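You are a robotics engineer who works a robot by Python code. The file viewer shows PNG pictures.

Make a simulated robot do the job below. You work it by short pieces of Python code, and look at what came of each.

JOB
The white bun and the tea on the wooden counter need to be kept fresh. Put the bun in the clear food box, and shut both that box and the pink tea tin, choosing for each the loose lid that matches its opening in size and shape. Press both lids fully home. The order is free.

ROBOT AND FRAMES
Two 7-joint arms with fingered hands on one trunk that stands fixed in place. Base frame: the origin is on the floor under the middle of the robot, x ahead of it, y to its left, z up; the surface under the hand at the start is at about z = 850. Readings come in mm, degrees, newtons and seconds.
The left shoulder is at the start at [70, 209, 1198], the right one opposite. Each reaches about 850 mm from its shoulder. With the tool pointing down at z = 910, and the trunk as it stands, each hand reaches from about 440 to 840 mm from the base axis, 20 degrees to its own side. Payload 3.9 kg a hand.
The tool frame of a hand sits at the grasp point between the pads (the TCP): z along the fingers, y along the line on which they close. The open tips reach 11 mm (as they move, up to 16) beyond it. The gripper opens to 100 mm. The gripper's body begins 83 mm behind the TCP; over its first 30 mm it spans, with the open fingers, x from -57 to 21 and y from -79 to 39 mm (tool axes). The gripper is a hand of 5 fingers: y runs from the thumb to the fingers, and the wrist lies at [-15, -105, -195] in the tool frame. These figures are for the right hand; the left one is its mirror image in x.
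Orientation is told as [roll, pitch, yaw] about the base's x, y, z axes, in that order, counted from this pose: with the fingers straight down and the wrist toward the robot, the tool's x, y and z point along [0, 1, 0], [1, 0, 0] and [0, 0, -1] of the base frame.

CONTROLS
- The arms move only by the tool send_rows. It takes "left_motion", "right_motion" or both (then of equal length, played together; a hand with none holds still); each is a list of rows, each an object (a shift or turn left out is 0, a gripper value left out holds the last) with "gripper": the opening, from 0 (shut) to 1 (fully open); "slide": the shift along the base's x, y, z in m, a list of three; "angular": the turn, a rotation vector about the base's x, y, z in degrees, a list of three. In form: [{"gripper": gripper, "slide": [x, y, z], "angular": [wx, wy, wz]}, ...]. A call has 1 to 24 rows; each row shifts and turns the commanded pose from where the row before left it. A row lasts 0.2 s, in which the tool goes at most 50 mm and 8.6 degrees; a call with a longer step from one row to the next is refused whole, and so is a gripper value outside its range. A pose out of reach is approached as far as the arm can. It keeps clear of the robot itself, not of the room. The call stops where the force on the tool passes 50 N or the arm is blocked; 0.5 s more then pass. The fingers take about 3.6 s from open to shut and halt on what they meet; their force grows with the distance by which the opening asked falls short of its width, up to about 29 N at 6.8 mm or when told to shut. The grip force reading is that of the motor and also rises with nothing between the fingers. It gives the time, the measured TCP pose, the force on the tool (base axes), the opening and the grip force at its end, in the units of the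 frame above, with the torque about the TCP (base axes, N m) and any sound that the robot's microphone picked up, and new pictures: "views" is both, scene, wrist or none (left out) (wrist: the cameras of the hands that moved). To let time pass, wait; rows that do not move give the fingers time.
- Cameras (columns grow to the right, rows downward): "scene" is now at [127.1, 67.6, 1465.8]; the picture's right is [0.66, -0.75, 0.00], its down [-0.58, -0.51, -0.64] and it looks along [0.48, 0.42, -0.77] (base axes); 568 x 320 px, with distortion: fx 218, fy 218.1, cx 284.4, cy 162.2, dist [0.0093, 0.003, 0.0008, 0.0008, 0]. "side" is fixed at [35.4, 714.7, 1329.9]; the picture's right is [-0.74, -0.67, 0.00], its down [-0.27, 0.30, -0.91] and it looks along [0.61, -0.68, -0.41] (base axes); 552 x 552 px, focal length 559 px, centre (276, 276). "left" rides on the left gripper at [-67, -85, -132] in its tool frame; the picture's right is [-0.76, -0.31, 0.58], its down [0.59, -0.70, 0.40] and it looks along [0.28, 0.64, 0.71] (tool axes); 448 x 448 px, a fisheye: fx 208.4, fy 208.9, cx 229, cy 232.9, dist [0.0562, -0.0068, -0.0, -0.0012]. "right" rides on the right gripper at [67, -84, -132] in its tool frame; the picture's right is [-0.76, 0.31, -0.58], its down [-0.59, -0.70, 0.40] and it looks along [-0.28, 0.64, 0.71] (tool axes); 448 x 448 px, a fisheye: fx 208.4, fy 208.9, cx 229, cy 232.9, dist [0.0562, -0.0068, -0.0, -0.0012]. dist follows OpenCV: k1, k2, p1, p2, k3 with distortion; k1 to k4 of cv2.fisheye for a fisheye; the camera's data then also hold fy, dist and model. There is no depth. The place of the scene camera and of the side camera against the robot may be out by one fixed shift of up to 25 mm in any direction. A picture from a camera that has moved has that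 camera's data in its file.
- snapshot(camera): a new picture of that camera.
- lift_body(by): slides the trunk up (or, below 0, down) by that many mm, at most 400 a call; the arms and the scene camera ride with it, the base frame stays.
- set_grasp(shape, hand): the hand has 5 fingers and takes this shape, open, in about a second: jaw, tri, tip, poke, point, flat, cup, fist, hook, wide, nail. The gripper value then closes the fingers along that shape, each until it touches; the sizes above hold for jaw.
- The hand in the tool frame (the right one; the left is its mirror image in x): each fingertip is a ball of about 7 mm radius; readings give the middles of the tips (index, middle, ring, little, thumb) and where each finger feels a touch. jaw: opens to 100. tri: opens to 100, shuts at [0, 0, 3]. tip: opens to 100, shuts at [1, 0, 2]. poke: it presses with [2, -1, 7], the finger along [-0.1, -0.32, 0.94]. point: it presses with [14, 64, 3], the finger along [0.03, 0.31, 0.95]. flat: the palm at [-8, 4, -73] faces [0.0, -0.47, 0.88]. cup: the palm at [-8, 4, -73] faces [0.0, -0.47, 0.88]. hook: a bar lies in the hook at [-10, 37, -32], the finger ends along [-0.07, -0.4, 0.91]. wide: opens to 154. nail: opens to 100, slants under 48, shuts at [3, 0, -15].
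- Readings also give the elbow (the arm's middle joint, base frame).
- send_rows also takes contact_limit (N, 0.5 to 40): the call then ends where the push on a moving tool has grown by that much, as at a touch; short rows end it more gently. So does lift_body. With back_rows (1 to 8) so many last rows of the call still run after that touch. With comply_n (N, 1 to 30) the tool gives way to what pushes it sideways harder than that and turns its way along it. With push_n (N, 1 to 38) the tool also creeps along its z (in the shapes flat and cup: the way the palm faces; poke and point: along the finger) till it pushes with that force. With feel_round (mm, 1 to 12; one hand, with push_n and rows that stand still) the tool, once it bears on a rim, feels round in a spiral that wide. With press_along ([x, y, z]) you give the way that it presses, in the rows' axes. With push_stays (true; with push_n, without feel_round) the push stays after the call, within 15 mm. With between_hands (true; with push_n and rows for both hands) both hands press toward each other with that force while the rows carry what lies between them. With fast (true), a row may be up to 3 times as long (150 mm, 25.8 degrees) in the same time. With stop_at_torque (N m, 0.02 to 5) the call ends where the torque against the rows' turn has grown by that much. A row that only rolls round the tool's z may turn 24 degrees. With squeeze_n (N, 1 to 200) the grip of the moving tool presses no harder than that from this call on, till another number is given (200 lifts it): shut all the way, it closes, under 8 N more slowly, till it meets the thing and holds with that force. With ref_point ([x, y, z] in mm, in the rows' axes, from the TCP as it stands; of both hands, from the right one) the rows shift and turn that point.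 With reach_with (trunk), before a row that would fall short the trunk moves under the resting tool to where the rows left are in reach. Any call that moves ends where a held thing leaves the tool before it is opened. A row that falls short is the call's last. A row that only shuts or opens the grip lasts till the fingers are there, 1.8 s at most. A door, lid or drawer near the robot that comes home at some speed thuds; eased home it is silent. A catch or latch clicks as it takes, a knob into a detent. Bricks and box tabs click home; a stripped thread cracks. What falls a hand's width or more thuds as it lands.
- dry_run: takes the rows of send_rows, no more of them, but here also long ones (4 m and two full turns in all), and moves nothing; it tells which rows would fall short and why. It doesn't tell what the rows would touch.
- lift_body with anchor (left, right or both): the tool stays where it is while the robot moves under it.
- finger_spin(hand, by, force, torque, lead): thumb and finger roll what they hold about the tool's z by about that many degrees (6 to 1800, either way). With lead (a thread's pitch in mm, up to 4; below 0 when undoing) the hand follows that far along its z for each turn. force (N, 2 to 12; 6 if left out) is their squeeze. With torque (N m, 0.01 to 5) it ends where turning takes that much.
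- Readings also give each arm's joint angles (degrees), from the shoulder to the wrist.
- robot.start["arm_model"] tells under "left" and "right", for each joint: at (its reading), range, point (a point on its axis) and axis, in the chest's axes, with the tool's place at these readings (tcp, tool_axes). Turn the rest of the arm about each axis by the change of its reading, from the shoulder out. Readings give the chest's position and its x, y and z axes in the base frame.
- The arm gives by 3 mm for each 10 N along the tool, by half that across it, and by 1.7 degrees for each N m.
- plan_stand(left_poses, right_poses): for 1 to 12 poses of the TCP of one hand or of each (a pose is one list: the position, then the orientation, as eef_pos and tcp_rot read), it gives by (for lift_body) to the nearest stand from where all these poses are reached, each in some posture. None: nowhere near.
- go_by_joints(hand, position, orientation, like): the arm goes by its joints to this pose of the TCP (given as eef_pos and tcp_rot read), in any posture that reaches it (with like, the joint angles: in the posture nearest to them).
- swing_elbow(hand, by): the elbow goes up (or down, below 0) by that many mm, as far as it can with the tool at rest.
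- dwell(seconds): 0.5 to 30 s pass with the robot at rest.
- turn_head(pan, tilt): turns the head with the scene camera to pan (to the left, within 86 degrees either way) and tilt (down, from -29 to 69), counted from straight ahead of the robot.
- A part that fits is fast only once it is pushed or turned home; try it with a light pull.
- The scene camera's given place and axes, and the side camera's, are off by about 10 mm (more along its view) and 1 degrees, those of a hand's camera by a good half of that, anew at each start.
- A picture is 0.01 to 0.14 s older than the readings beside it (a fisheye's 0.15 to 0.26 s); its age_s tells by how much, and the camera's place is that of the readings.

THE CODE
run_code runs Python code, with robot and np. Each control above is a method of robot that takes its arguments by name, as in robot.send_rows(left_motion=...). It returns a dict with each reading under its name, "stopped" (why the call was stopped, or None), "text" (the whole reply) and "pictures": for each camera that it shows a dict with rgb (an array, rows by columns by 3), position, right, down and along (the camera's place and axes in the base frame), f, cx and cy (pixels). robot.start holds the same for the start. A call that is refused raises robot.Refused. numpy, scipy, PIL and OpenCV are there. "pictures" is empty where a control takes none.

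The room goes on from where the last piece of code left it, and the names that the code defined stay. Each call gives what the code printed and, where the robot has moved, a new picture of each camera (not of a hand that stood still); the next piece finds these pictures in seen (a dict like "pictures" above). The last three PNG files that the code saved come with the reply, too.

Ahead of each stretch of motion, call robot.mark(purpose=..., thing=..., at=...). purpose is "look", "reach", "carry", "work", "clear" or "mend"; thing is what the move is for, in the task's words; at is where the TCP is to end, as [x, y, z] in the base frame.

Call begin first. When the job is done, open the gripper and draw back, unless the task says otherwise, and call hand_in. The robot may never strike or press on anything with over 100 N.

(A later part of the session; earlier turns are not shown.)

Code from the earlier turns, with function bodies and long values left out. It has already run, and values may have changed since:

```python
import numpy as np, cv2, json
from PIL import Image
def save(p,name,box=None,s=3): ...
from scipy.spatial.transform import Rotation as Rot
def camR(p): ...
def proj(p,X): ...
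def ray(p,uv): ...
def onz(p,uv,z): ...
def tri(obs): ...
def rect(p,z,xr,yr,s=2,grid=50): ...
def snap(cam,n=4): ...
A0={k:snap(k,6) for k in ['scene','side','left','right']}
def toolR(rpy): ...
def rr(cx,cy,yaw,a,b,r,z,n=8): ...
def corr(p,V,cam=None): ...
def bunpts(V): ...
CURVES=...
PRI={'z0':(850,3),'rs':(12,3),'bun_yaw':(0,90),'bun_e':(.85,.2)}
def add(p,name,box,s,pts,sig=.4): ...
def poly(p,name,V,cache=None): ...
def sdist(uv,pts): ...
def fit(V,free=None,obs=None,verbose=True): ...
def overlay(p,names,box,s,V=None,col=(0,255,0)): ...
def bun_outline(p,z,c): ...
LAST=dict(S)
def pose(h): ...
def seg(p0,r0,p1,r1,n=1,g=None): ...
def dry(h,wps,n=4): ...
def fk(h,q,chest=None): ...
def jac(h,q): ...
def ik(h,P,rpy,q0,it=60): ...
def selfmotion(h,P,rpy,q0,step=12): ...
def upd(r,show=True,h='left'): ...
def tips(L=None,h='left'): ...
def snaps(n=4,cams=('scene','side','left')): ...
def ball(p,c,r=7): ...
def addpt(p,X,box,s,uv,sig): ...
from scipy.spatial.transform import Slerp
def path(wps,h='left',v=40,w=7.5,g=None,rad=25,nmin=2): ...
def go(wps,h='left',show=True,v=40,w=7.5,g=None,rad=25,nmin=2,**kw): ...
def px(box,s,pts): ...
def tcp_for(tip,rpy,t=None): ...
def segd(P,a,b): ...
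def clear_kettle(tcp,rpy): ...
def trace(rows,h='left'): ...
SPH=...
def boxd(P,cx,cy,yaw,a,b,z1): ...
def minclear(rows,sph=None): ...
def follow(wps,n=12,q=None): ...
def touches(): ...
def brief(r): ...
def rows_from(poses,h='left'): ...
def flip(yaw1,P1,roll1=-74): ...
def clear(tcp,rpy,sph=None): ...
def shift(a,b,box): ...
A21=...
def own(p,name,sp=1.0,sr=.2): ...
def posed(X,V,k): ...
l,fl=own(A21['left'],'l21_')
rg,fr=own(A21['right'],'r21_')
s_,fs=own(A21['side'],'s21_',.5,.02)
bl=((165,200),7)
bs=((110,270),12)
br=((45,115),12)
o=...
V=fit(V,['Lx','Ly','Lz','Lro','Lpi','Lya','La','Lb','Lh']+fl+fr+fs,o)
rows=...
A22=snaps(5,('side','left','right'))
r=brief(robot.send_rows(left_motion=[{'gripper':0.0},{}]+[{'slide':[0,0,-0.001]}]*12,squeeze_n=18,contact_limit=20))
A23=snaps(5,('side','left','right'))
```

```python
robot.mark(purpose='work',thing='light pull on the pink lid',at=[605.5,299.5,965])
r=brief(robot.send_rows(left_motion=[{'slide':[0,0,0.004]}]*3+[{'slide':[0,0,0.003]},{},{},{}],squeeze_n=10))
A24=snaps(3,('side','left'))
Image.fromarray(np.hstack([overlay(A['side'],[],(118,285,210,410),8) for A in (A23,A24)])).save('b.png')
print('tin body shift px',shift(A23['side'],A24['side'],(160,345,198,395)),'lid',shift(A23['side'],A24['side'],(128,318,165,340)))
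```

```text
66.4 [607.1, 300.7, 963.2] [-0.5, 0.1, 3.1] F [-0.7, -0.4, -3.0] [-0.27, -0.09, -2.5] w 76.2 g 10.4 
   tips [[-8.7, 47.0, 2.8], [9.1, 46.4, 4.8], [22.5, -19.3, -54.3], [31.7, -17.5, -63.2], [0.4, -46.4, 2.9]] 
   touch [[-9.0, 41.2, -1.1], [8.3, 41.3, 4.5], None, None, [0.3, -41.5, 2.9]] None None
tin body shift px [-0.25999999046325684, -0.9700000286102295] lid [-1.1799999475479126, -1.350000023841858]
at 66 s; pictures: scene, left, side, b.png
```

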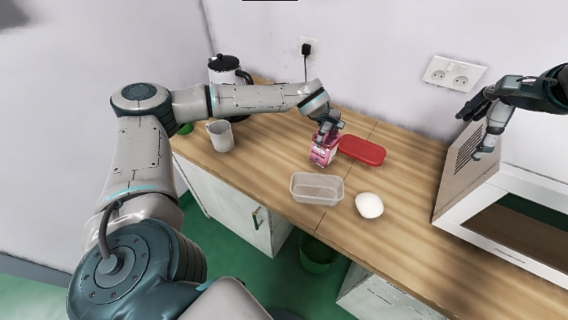

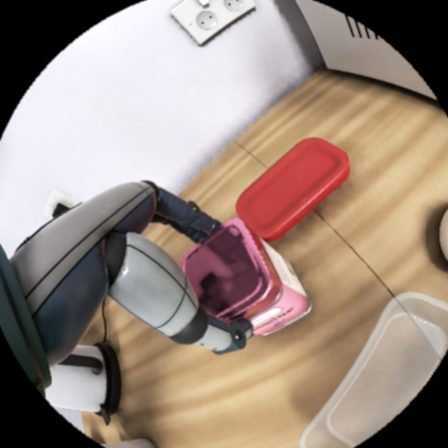

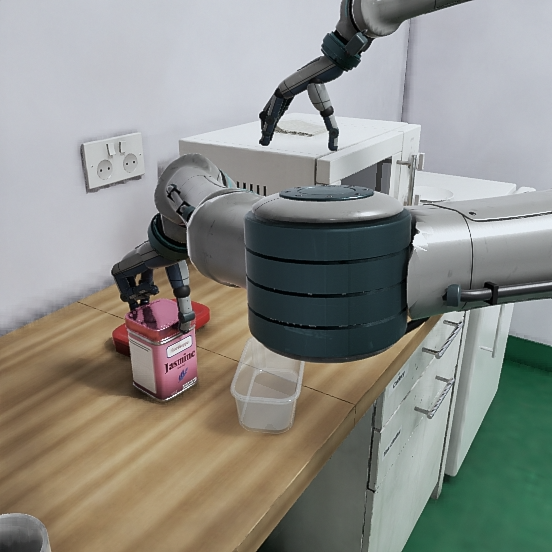

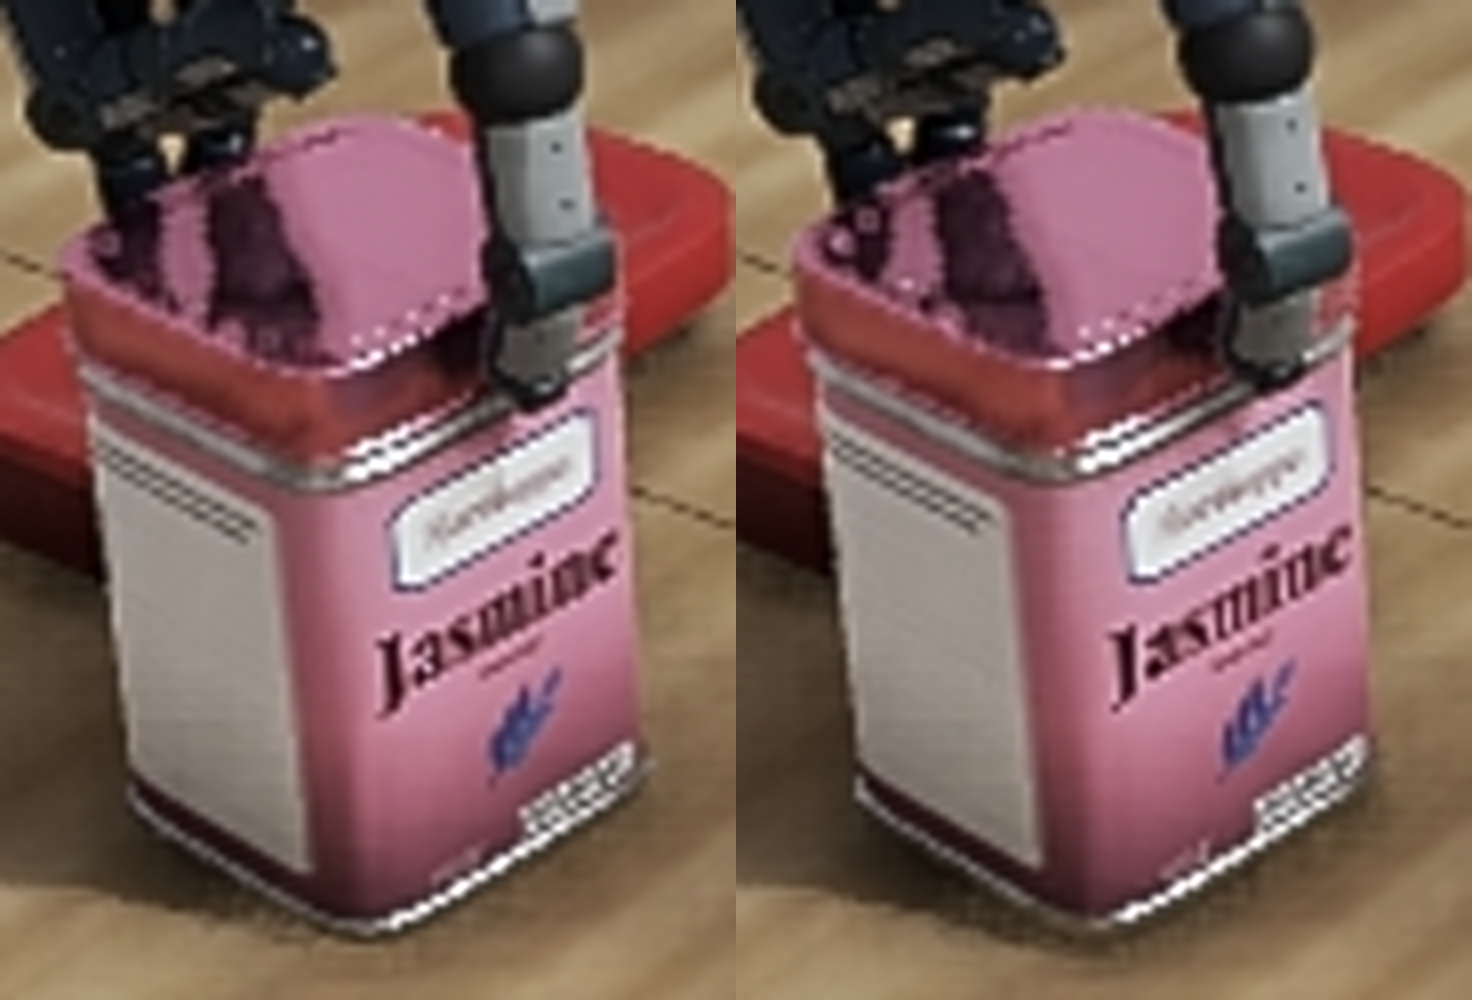

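```python
robot.mark(purpose='clear',thing='pink tea tin',at=[606,300,1010])
r=brief(robot.send_rows(left_motion=[{'slide':[-0.0004,0,-0.002]},{'slide':[-0.0004,0,-0.0015]},{'gripper':0.97}],squeeze_n=7))
for ya in (-118,-25):
    W=[((600,290,1005),(0,0,-5)),((535,80,960),(0,0,ya)),((535,80,874),(0,0,ya)),((520,120,960),(0,0,(ya*2-56)/3)),((465,227,950),(0,0,-55.6)),((465,227,876),(0,0,-55.6)),((465,227,960),(0,0,-55.6)),((600,160,990),(0,0,-25)),((727,210,940),(0,0,9)),((727,210,860),(0,0,9)),((700,170,960),(0,0,12)),((465,227,930),(0,0,34.4))]
    follow(W); dry('left',W,2); print()
```

```text
68.1 [604.6, 301.3, 960.7] [-0.5, 0.0, 3.1] F [-0.5, -0.6, 0.8] None w 99.1 g 0.0 
   tips [[-8.7, 54.1, -0.5], [8.9, 56.5, 3.9], [24.8, -16.5, -42.7], [32.8, -17.4, -52.2], [-0.5, -56.3, 2.6]] 
   touch None None None
[ 600  290 1005] (0, 0, -5) True [ 100.   70.   79.  103.   56.   65. -164.] elbow [ 196.  469. 1213.] w [ 497.  314. 1200.] {'handle': 287, 'kettle': 319, 'mug': 278, 'tin': 15, 'box': 84, 'top': 121}
[535  80 960] (0, 0, -118) False [  83.    9.   88.   22.   90.  112. -172.] elbow [ 358.  222. 1162.] w [ 689.  172. 1118.] {'handle': 320, 'kettle': 333, 'mug': 303, 'tin': 42, 'box': 65, 'top': 117}
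[535  80 874] (0, 0, -118) False [  75.    6.   90.   16.   91.  106. -172.] elbow [ 350.  200. 1121.] w [ 675.  184. 1031.] {'handle': 429, 'kettle': 459, 'mug': 379, 'tin': 84, 'box': 40, 'top': 31}
[520 120 960] (0, 0, -97.33333333333333) False [  79.   41.   99.   75.   90.   89. -172.] elbow [ 303.  377. 1159.] w [ 601.  218. 1153.] {'handle': 390, 'kettle': 408, 'mug': 365, 'tin': 86, 'box': 21, 'top': 38}
[465 227 950] (0, 0, -55.6) False [  91.   82.   81.  117.   88.   57. -172.] elbow [ 140.  490. 1194.] w [ 431.  324. 1149.] {'handle': 335, 'kettle': 334, 'mug': 256, 'tin': 54, 'box': 46, 'top': 107}
[465 227 876] (0, 0, -55.6) False [  91.   78.   68.  113.   90.   43. -172.] elbow [ 156.  486. 1188.] w [ 431.  324. 1075.] {'handle': 322, 'kettle': 330, 'mug': 217, 'tin': 49, 'box': -28, 'top': 33}
[465 227 960] (0, 0, -55.6) False [ 105.   82.   68.  117.   90.   57. -172.] elbow [ 140.  490. 1204.] w [ 431.  324. 1159.] {'handle': 323, 'kettle': 330, 'mug': 220, 'tin': 49, 'box': -21, 'top': 40}
[600 160 990] (0, 0, -25) True [ 128.   45.   39.  102.   86.   35. -161.] elbow [ 256.  398. 1315.] w [ 511.  218. 1185.] {'handle': 342, 'kettle': 341, 'mug': 270, 'tin': 46, 'box': 58, 'top': 120}
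[727 210 940] (0, 0, 9) True [ 111.   25.   38.   67.   83.   41. -134.] elbow [ 330.  312. 1274.] w [ 621.  208. 1135.] {'handle': 392, 'kettle': 416, 'mug': 374, 'tin': 54, 'box': 78, 'top': 97}
[727 210 860] (0, 0, 9) True [ 101.   22.   37.   61.   80.   34. -126.] elbow [ 344.  298. 1228.] w [ 621.  208. 1055.] {'handle': 385, 'kettle': 418, 'mug': 369, 'tin': 25, 'box': 103, 'top': 17}
[700 170 960] (0, 0, 12) True [ 118.   22.   36.   77.   78.   45. -121.] elbow [ 324.  300. 1305.] w [ 594.  163. 1155.] {'handle': 389, 'kettle': 421, 'mug': 374, 'tin': 28, 'box': 98, 'top': 25}
[465 227 930] (0, 0, 34.4) True [144.  33.  17. 133.  44.  64. -68.] elbow [ 238.  360. 1379.] w [ 370.  180. 1125.] {'handle': 373, 'kettle': 401, 'mug': 284, 'tin': 2, 'box': 27, 'top': 87}
left hand would fall short: row 3, 4, 5, 6, 7, 8, 9, 10, 11, 12, 13, 14, 15, 16 (row 3: joint 7 at its end (1 is at the shoulder); short by 84.0 mm and 42.0 degrees; another posture of the arm reaches the last pose; with reach_with the robot looks for a place from which the rows are in reach)
left fingertips at the last pose, as now bent (base frame): [[515.0, 249.0, 931.0], [506.0, 265.0, 927.0], [438.0, 236.0, 974.0], [433.0, 244.0, 983.0], [418.0, 194.0, 928.0]]

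[ 600  290 1005] (0, 0, -5) True [ 100.   70.   79.  103.   56.   65. -164.] elbow [ 196.  469. 1213.] w [ 497.  314. 1200.] {'handle': 287, 'kettle': 319, 'mug': 278, 'tin': 15, 'box': 84, 'top': 121}
[535  80 960] (0, 0, -25) True [  95.   53.   78.  116.   45.   63. -148.] elbow [ 268.  421. 1207.] w [ 446.  138. 1155.] {'handle': 320, 'kettle': 347, 'mug': 309, 'tin': 47, 'box': 62, 'top': 117}
[535  80 874] (0, 0, -25) True [  85.   50.   74.  111.   34.   55. -140.] elbow [ 276.  412. 1171.] w [ 446.  138. 1069.] {'handle': 480, 'kettle': 500, 'mug': 392, 'tin': 123, 'box': 19, 'top': 31}
[520 120 960] (0, 0, -35.333333333333336) True [  96.   62.   76.  118.   57.   55. -167.] elbow [ 230.  451. 1206.] w [ 443.  193. 1155.] {'handle': 442, 'kettle': 452, 'mug': 372, 'tin': 111, 'box': 6, 'top': 38}
[465 227 950] (0, 0, -55.6) False [ 112.   81.   59.  117.   92.   54. -172.] elbow [ 142.  489. 1209.] w [ 431.  324. 1149.] {'handle': 335, 'kettle': 334, 'mug': 256, 'tin': 54, 'box': 46, 'top': 107}
[465 227 876] (0, 0, -55.6) False [  91.   78.   68.  113.   90.   43. -172.] elbow [ 156.  486. 1188.] w [ 431.  324. 1075.] {'handle': 322, 'kettle': 330, 'mug': 217, 'tin': 49, 'box': -28, 'top': 33}
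[465 227 960] (0, 0, -55.6) False [ 105.   82.   68.  117.   90.   57. -172.] elbow [ 140.  490. 1204.] w [ 431.  324. 1159.] {'handle': 323, 'kettle': 330, 'mug': 220, 'tin': 49, 'box': -21, 'top': 40}
[600 160 990] (0, 0, -25) True [ 128.   45.   39.  102.   86.   35. -161.] elbow [ 256.  398. 1315.] w [ 511.  218. 1185.] {'handle': 342, 'kettle': 341, 'mug': 270, 'tin': 46, 'box': 58, 'top': 120}
[727 210 940] (0, 0, 9) True [ 111.   25.   38.   67.   83.   41. -134.] elbow [ 330.  312. 1274.] w [ 621.  208. 1135.] {'handle': 392, 'kettle': 416, 'mug': 374, 'tin': 54, 'box': 78, 'top': 97}
[727 210 860] (0, 0, 9) True [ 101.   22.   37.   61.   80.   34. -126.] elbow [ 344.  298. 1228.] w [ 621.  208. 1055.] {'handle': 385, 'kettle': 418, 'mug': 369, 'tin': 25, 'box': 103, 'top': 17}
[700 170 960] (0, 0, 12) True [ 118.   22.   36.   77.   78.   45. -121.] elbow [ 324.  300. 1305.] w [ 594.  163. 1155.] {'handle': 389, 'kettle': 421, 'mug': 374, 'tin': 28, 'box': 98, 'top': 25}
[465 227 930] (0, 0, 34.4) True [144.  33.  17. 133.  44.  64. -68.] elbow [ 238.  360. 1379.] w [ 370.  180. 1125.] {'handle': 373, 'kettle': 401, 'mug': 284, 'tin': 2, 'box': 27, 'top': 87}
left hand would fall short: row 22 (row 22: the arm would meet the robot's body; short by 8.0 mm and 0.0 degrees; another posture of the arm reaches the last pose; with reach_with the robot looks for a place from which the rows are in reach)
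left fingertips at the last pose, as now bent (base frame): [[515.0, 249.0, 931.0], [506.0, 265.0, 927.0], [438.0, 236.0, 974.0], [433.0, 244.0, 983.0], [418.0, 194.0, 928.0]]
at 68 s; pictures: scene, left, side
```

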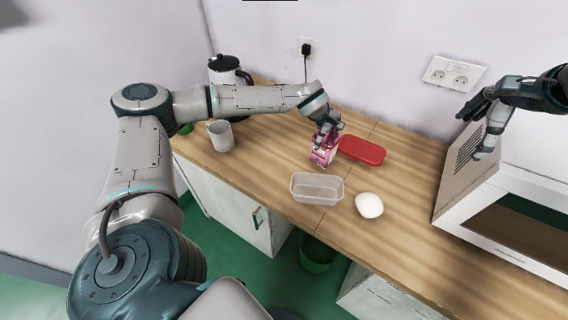

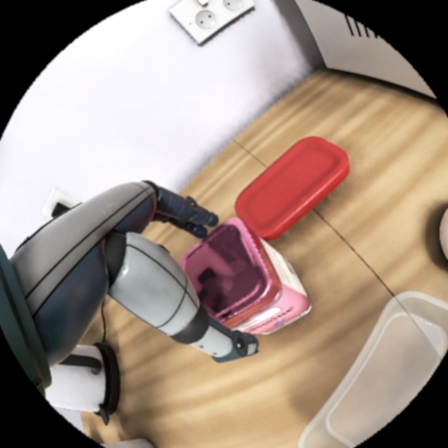

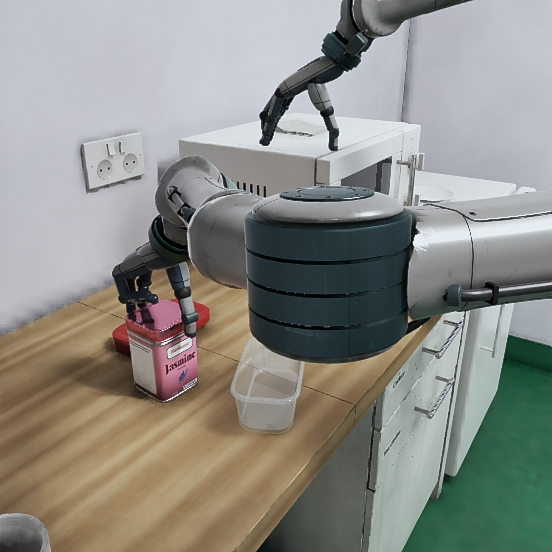

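```python
def clearR(tcp,rpy):
    return clear(tcp,rpy,[((-c[0],c[1],c[2]),r) for c,r in SPH])
def followR(wps,n=12):
    q=np.array(LAST['right_joint angles']); p,r=pose('right')
    for p1,r1 in wps:
        sl=Slerp([0,1],Rot.from_euler('xyz',[r,r1],degrees=True)); mc={}
        for t in np.linspace(0,1,n+1)[1:]:
            pp=p+(np.array(p1)-p)*t; rr_=sl(t).as_euler('xyz',degrees=True); q,pts,ok=ik('right',pp,rr_,q)
            for k,v in clearR(pp,rr_).items():
                if k in('tin','box','top'): mc[k]=min(mc.get(k,999),v)
        print(np.round(p1),r1,ok,np.round(q),'elbow',np.round(pts[3]),'w',np.round(pts[5]),mc); p,r=np.array(p1,float),r1
for r0,r1 in [(-15,-15),(-10,-40)]:
    W=[((535,80,950),(r0,0,62)),((535,80,874),(r0,0,62)),((520,110,950),(r0,0,80)),((465,227,950),(r1,0,124.4)),((465,227,878),(r1,0,124.4)),((465,227,960),(r1,0,124.4)),((470,-50,1050),(0,0,60))]
    followR(W); dry('right',W,3)
print('mw corner top',tri([(corr(A0['side'],V),(322,158)),(corr(A0['right'],V),(165,342))]),onz(corr(A0['side'],V),[(325,294)],850.5))
Image.fromarray(overlay(l,['b_rim','b_bot','H_red'],(230,130,448,448),4)).save('a.png')
```

```text
[535  80 950] (-15, 0, 62) True [139. -12.  27. 102. -65.   3.  22.] elbow [ 273. -137. 1391.] w [ 454.    4. 1142.] {'tin': 149, 'box': 101, 'top': 106}
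[535  80 874] (-15, 0, 62) True [131. -23.  18.  98. -47.  15.   4.] elbow [ 287.  -87. 1346.] w [ 454.    4. 1066.] {'tin': 140, 'box': 37, 'top': 30}
[520 110 950] (-15, 0, 80) True [122.   8.  46.  98. -62. -16.  -7.] elbow [ 326. -229. 1333.] w [ 466.   13. 1142.] {'tin': 126, 'box': 39, 'top': 37}
[465 227 950] (-15, 0, 124.4) True [ 93.   1.  78.  73. -40. -57. -57.] elbow [ 359. -184. 1204.] w [ 495.  120. 1142.] {'tin': 68, 'box': 45, 'top': 106}
[465 227 878] (-15, 0, 124.4) True [ 85.  -1.  75.  68. -44. -52. -63.] elbow [ 356. -174. 1163.] w [ 495.  120. 1070.] {'tin': 78, 'box': -26, 'top': 34}
[465 227 960] (-15, 0, 124.4) True [ 94.   1.  78.  73. -39. -57. -56.] elbow [ 359. -185. 1209.] w [ 495.  120. 1152.] {'tin': 79, 'box': -19, 'top': 41}
[ 470  -50 1050] (0, 0, 60) True [137.  47.  46. 120. -51. -40.   5.] elbow [ 230. -404. 1340.] w [ 430. -149. 1245.] {'tin': 88, 'box': 62, 'top': 123}
every row is in reach
right fingertips at the last pose, as now bent (base frame): [[493.0, -1.0, 1051.0], [509.0, -8.0, 1047.0], [524.0, -16.0, 1051.0], [535.0, -27.0, 1072.0], [442.0, -102.0, 1048.0]]
[535  80 950] (-10, 0, 62) True [131.   1.  35.  99. -62.  -9.  14.] elbow [ 305. -198. 1367.] w [ 469.   -4. 1145.] {'tin': 151, 'box': 105, 'top': 107}
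[535  80 874] (-10, 0, 62) True [126. -14.  22.  95. -62.   9.  15.] elbow [ 310. -129. 1340.] w [ 469.   -4. 1069.] {'tin': 141, 'box': 43, 'top': 31}
[520 110 950] (-10, 0, 80) True [113.  15.  55.  94. -60. -27. -10.] elbow [ 339. -258. 1293.] w [ 483.    9. 1145.] {'tin': 126, 'box': 45, 'top': 37}
[465 227 950] (-40, 0, 124.4) True [ 97.  11.  69.  95. -75. -21. -55.] elbow [ 358. -235. 1221.] w [ 431.   76. 1109.] {'tin': 82, 'box': 40, 'top': 102}
[465 227 878] (-40, 0, 124.4) True [ 89.   8.  65.  90. -81. -15. -58.] elbow [ 359. -222. 1181.] w [ 430.   76. 1037.] {'tin': 99, 'box': -30, 'top': 30}
[465 227 960] (-40, 0, 124.4) True [ 98.  11.  70.  96. -74. -22. -54.] elbow [ 357. -236. 1226.] w [ 430.   76. 1119.] {'tin': 99, 'box': -23, 'top': 37}
[ 470  -50 1050] (0, 0, 60) True [138.  47.  46. 120. -51. -40.   4.] elbow [ 230. -403. 1341.] w [ 430. -149. 1245.] {'tin': 110, 'box': 57, 'top': 119}
every row is in reach
right fingertips at the last pose, as now bent (base frame): [[493.0, -1.0, 1051.0], [509.0, -8.0, 1047.0], [524.0, -16.0, 1051.0], [535.0, -27.0, 1071.0], [442.0, -102.0, 1048.0]]
mw corner top (array([ 551.7,   -8.9, 1141.4]), [array([8.7, 0.5]), array([  5.3, -17.9])]) [[615.6 -95.5 850.5]]
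at 68 s; pictures: scene, side, a.png
```

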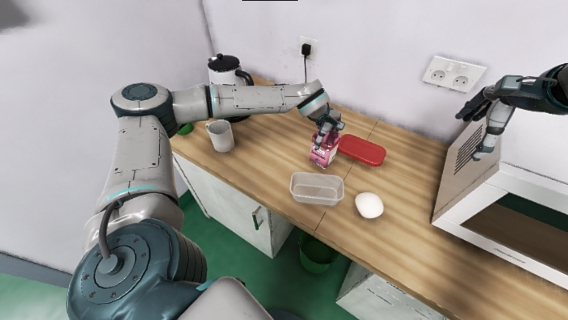

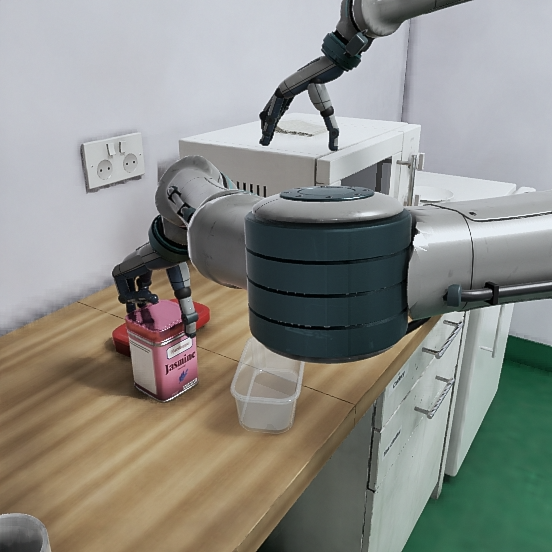

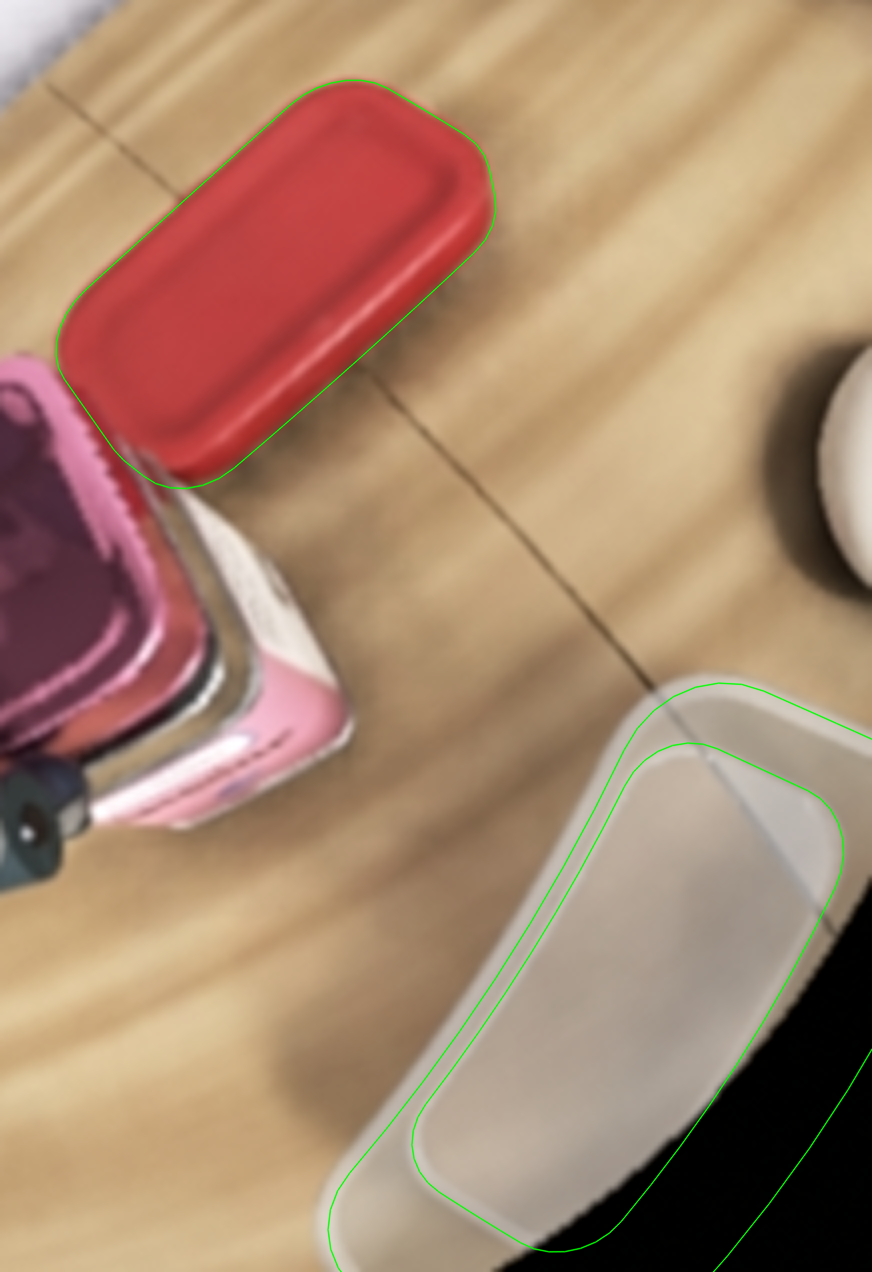

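```python
robot.mark(purpose='reach',thing='white bun',at=[535,80,875])
r=upd(robot.set_grasp(shape='tri',hand='right'),False)
GR=(-8,0,62)
rr_rows=path([((545,60,1050),(-5,0,52)),((535,80,945),GR)],h='right',v=36)
ll=path([((606,303,1005),(0,0,3)),((640,340,1070),(0,0,3))],h='left',v=20,nmin=len(rr_rows))
n=max(len(ll),len(rr_rows)); ll+=[{}]*(n-len(ll)); rr_rows+=[{}]*(n-len(rr_rows))
d=robot.dry_run(left_motion=ll,right_motion=rr_rows)['text']; print(d)
if d.startswith('every'):
    r=upd(robot.send_rows(left_motion=ll,right_motion=rr_rows),False); print(r['text'])
    B1=snaps(5,('scene','side','left','right')); T=tips(h='right')
    p=B1['right']; Image.fromarray(overlay(p,['H_bun','b_rim','b_bot','H_red','tin_bot','seam']+[ball(p,T[i]) for i in(0,1,4)],(0,0,300,380),4)).save('a.png')
    Image.fromarray(overlay(B1['left'],['H_bun','b_rim','b_bot'],(290,210,448,440),6)).save('b.png')
```

```text
every row is in reach
left fingertips at the last pose, as now bent (base frame): [[695.0, 333.0, 1071.0], [696.0, 351.0, 1067.0], [623.0, 362.0, 1112.0], [623.0, 371.0, 1120.0], [584.0, 336.0, 1068.0]]
right fingertips at the last pose, as now bent (base frame): [[555.0, 130.0, 945.0], [571.0, 124.0, 943.0], [545.0, 56.0, 985.0], [555.0, 52.0, 992.0], [509.0, 27.0, 943.0]]
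time: 71.3
left_eef_pos: [640.4, 339.2, 1071.4]
left_tcp_rot: [-0.2, 0.3, 3.0]
left_contact_force: [0.0, 0.1, 0.0]
left_ft_torque: [0.0, -0.03, -0.02]
left_grip_width: 98.2
left_grip_force: 0.1
left_shape: tri
left_fingertips: [[-8.7, 54.1, -0.5], [8.9, 56.5, 3.9], [23.9, -15.0, -40.9], [32.8, -16.0, -49.1], [0.8, -56.0, 2.9]]
left_joint angles: [106.0, 64.5, 80.2, 88.4, 58.7, 73.2, -170.1]
left_elbow: [217.0, 456.8, 1232.8]
right_eef_pos: [535.3, 77.0, 944.6]
right_tcp_rot: [-7.9, 0.0, 61.9]
right_contact_force: [0.8, 0.1, 1.5]
right_ft_torque: [0.0, 0.03, 0.03]
right_grip_width: 99.8
right_grip_force: 0.1
right_shape: tri
right_fingertips: [[8.4, 55.1, 0.3], [-10.0, 56.4, 3.9], [-24.5, -17.4, -40.1], [-32.9, -15.5, -48.8], [0.4, -57.9, 3.3]]
right_joint angles: [127.5, 4.8, 37.3, 98.3, -60.4, -11.4, 11.2]
right_elbow: [316.8, -213.9, 1351.6]
left joints allow a turn about the tool's z of: [0.0, -120.0]
right joints allow a turn about the tool's z of: [10.0, -110.0]
trunk travel left (down, up): [-840.0, 0.0]
chest position: [-0.3, -0.8, 1197.8]
chest axes: [[1.0, 0.0, 0.0], [0.0, 1.0, 0.0001], [0.0, -0.0001, 1.0]]
head pan, tilt: [41.2, 50.2]
at 71 s; pictures: scene, right, left, side, a.png, b.png
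```

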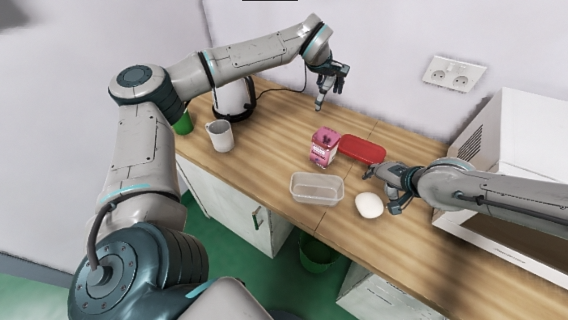

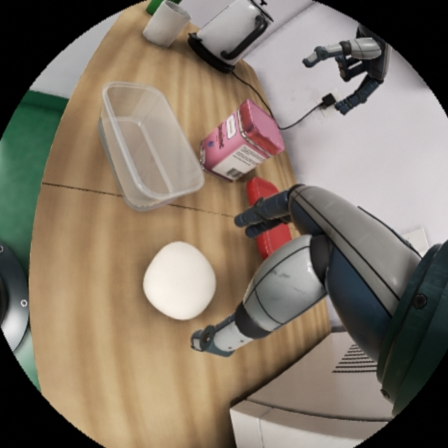

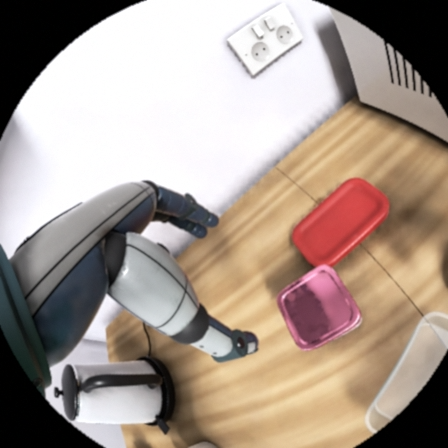

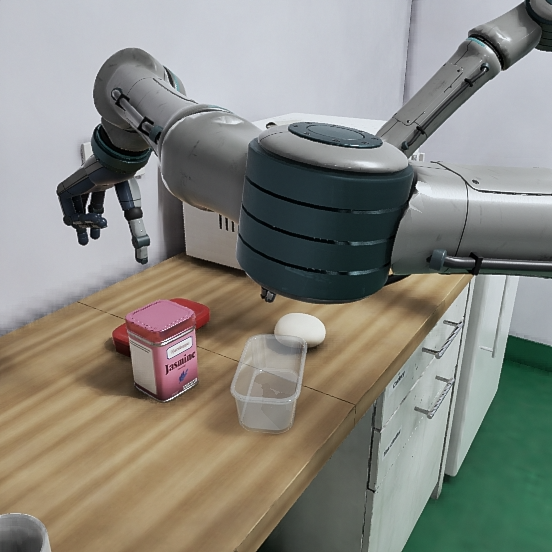

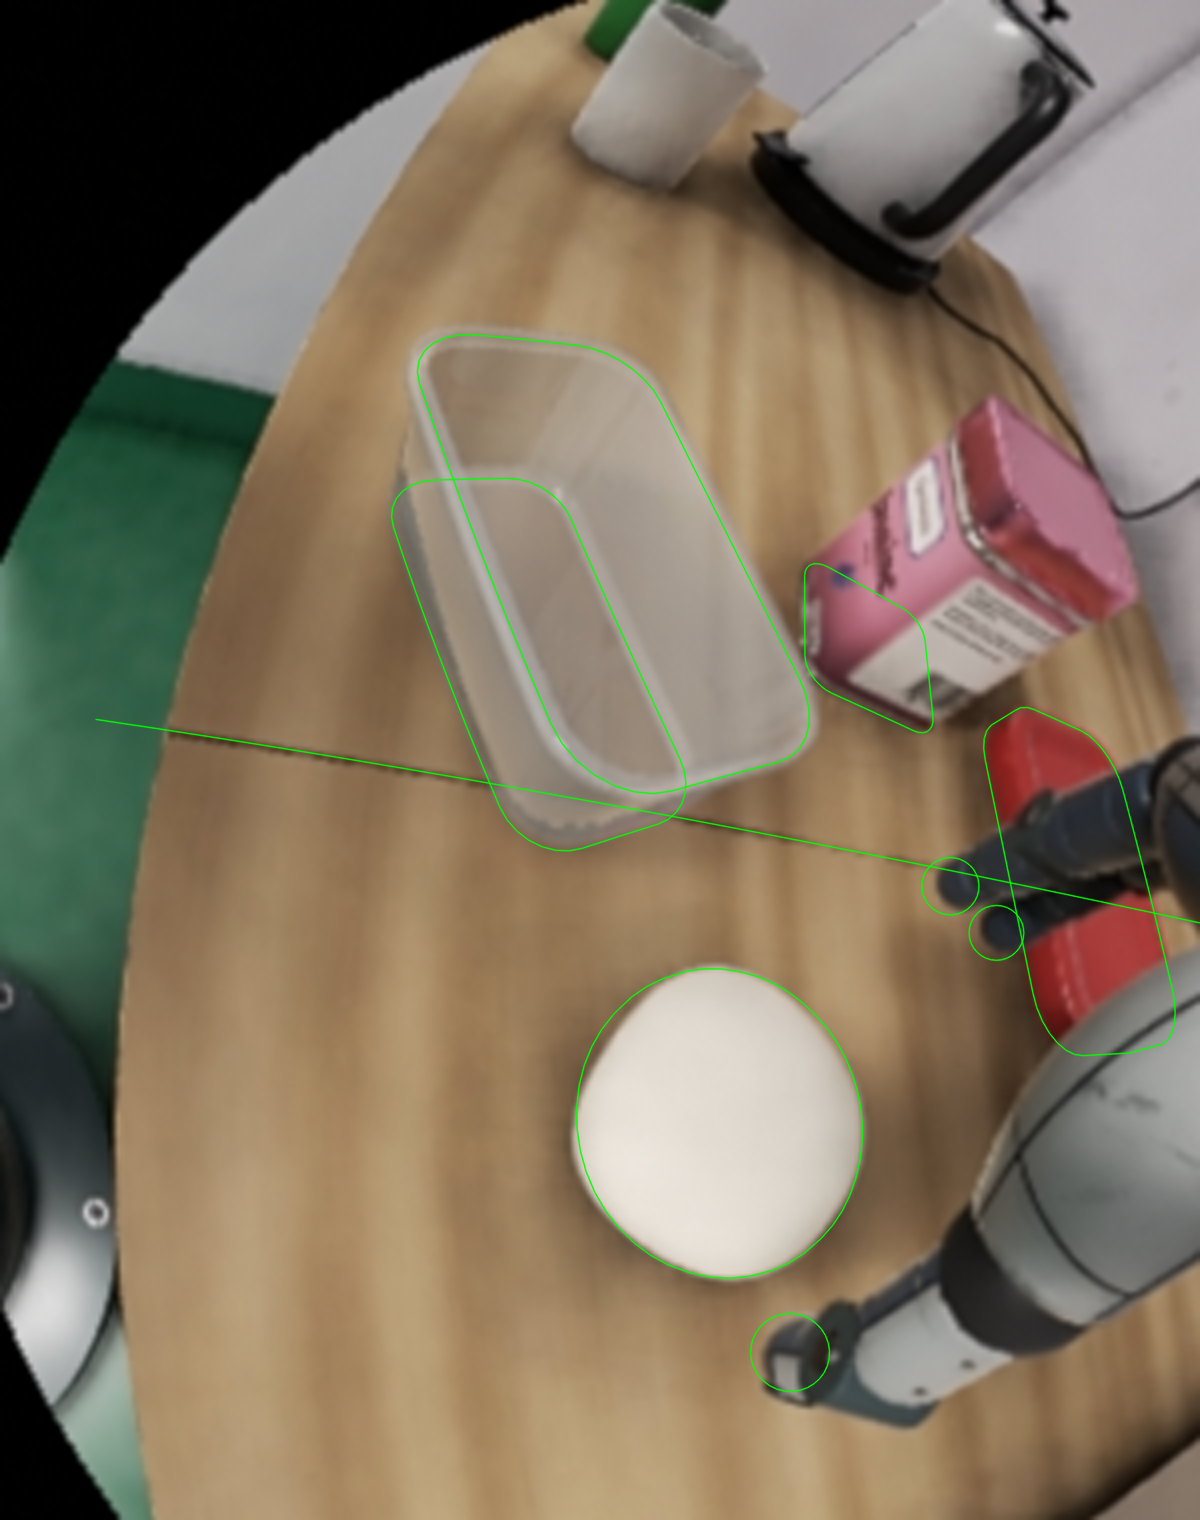

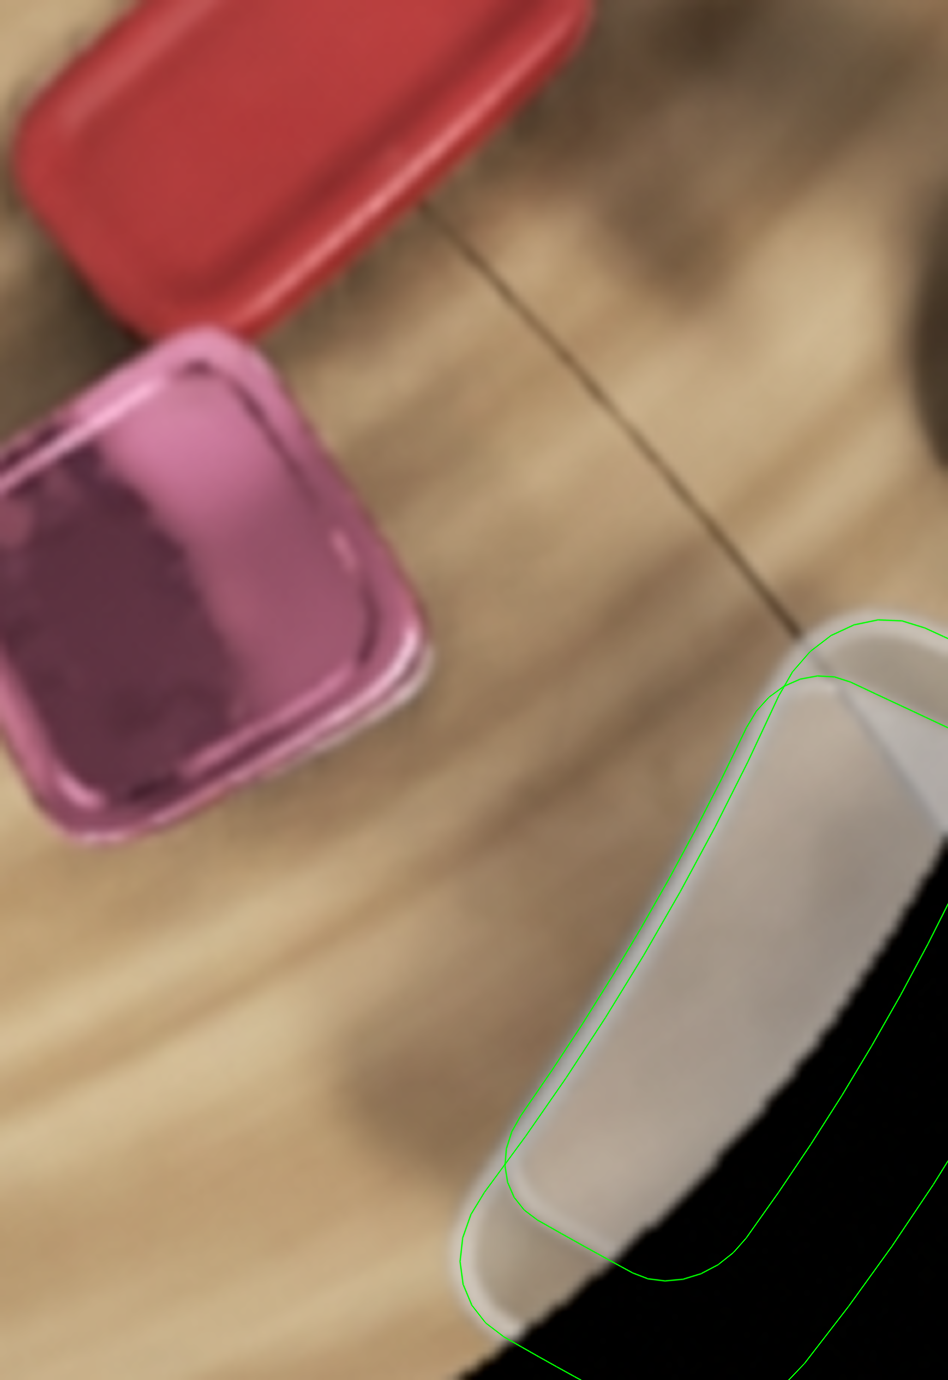

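```python
def briefR(r):
    upd(r,False); print(r['time'],r['right_eef_pos'],r['right_tcp_rot'],'F',r['right_contact_force'],r.get('right_mean force'),'T',r['right_ft_torque'],'w',r['right_grip_width'],'g',r['right_grip_force'],'\n   tips',r['right_fingertips'],'\n   touch',r.get('right_touch'),r['stopped'],r.get('heard')); return r
G=np.array([535,79.5,875])
r=briefR(robot.send_rows(right_motion=path([(G+[0,0,35],GR),(G,GR)],h='right',v=22)))
B2=snaps(4,('side','right'))
r=briefR(robot.send_rows(right_motion=[{'gripper':0.0}],squeeze_n=4))
B3=snaps(4,('side','right'))
Image.fromarray(np.hstack([overlay(B['right'],[],(130,190,290,370),5) for B in (B2,B3)])).save('a.png')
Image.fromarray(np.hstack([overlay(B['side'],[],(255,290,345,360),9) for B in (B2,B3)])).save('b.png')
```

```text
72.8 [537.9, 79.9, 876.3] [-7.9, -0.1, 61.9] F [0.2, 0.1, -1.1] None T [0.0, 0.01, -0.01] w 99.8 g 0.0 
   tips [[8.4, 55.1, 0.3], [-10.0, 56.4, 3.9], [-24.5, -17.4, -40.1], [-32.9, -15.5, -48.8], [0.4, -57.9, 3.3]] 
   touch None None None
77.5 [537.9, 79.9, 876.3] [-8.0, -0.1, 61.9] F [-0.4, 0.7, -0.7] [0.04, 0.06, 0.13] T [-0.01, 0.01, 0.02] w 12.0 g 4.3 
   tips [[8.9, 3.1, 0.9], [-8.8, 0.8, 5.1], [-24.0, -18.1, -45.3], [-32.8, -16.8, -53.8], [-0.1, -32.4, 3.5]] 
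   touch None None None
at 77 s; pictures: scene, right, side, a.png, b.png
```

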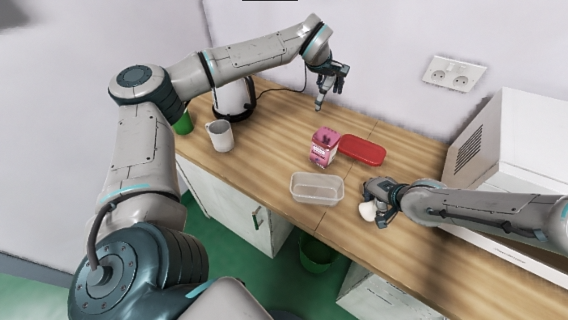

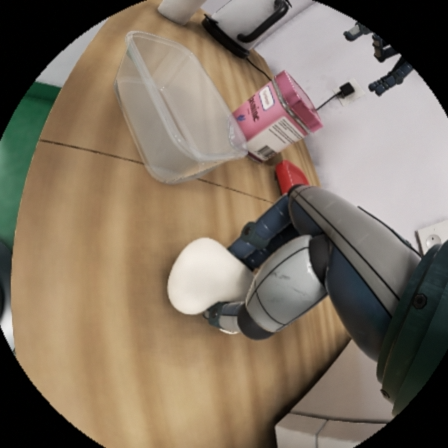

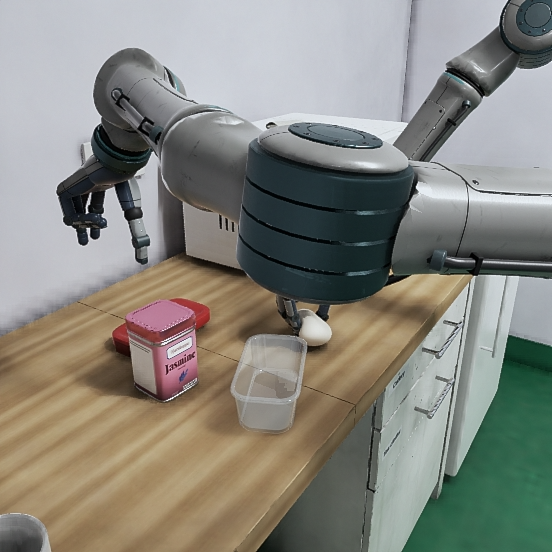

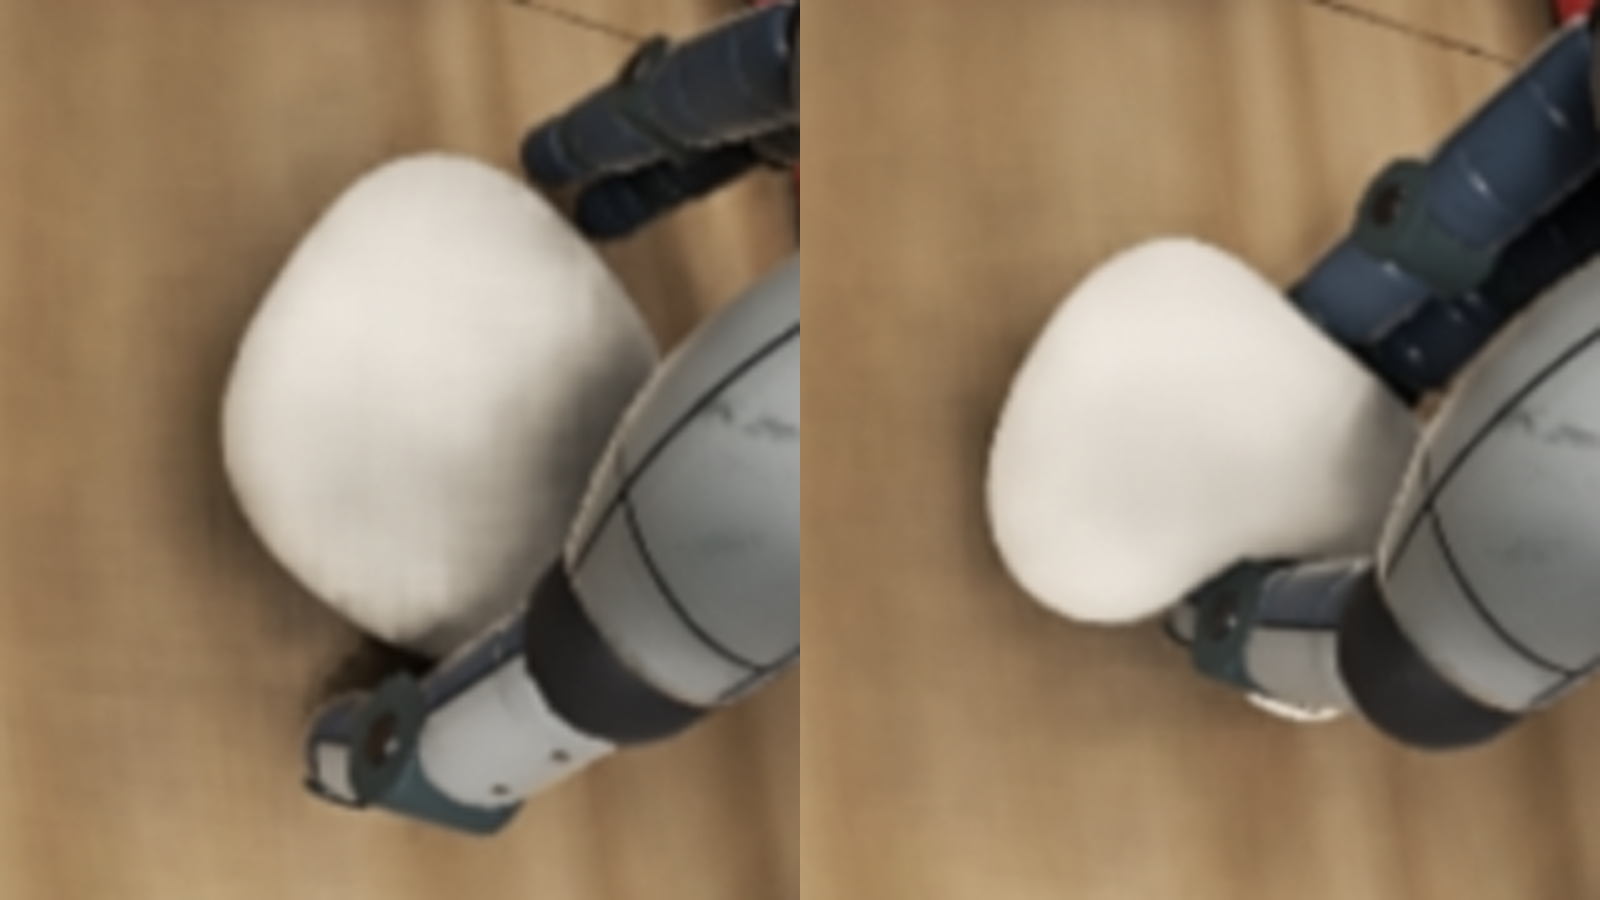

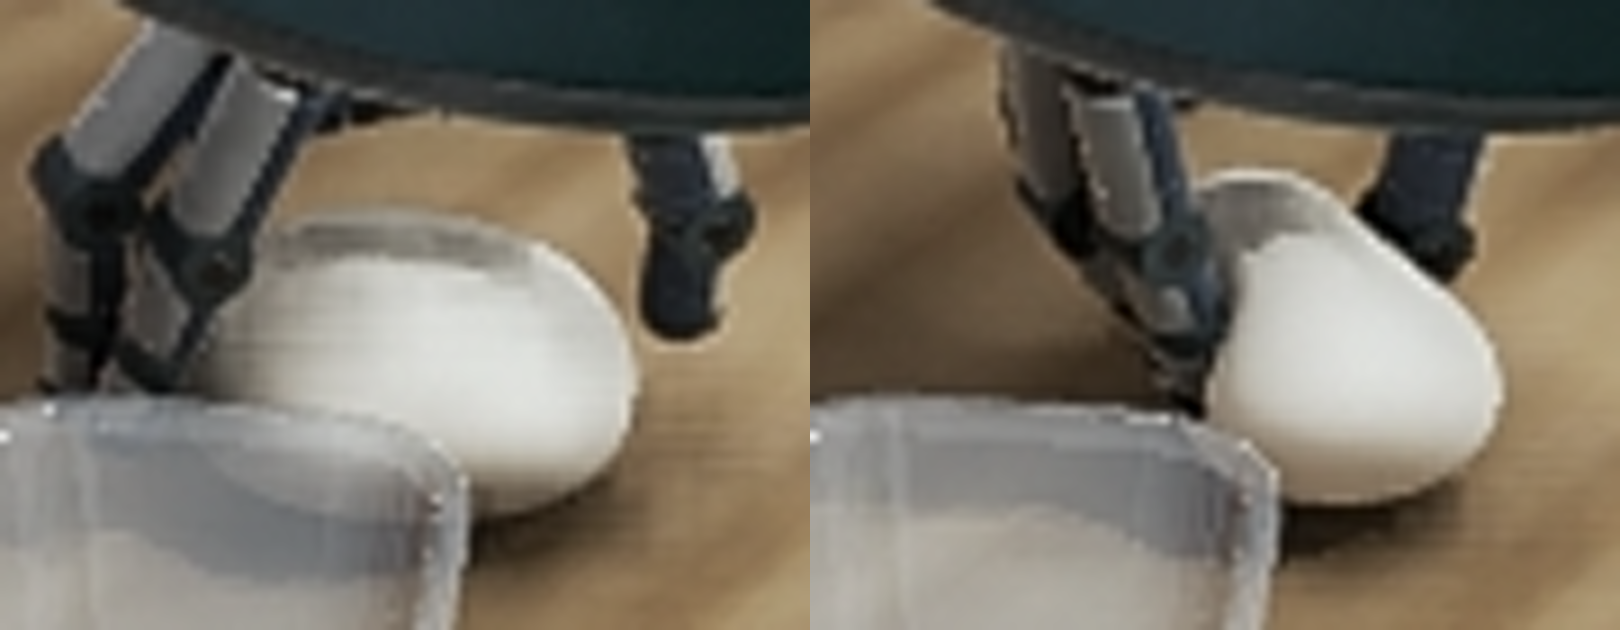

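```python
r=briefR(robot.send_rows(right_motion=[{'gripper':0.52}]))
B4=snaps(4,('side','right'))
Image.fromarray(np.hstack([overlay(B['right'],[],(130,190,290,370),5) for B in (B3,B4)])).save('a.png')
Image.fromarray(np.hstack([overlay(B['side'],[],(255,290,345,360),9) for B in (B3,B4)])).save('b.png')
```

```text
78.4 [538.0, 79.9, 876.2] [-7.9, -0.1, 61.9] F [-0.6, -0.2, 0.2] [0.18, -0.1, 0.09] T [0.0, 0.03, 0.0] w 52.6 g 0.1 
   tips [[8.7, 33.9, 3.6], [-8.7, 33.1, 3.4], [-23.1, -17.6, -40.6], [-33.6, -16.5, -50.3], [0.2, -34.4, 3.2]] 
   touch None None None
at 78 s; pictures: scene, right, side, a.png, b.png
```

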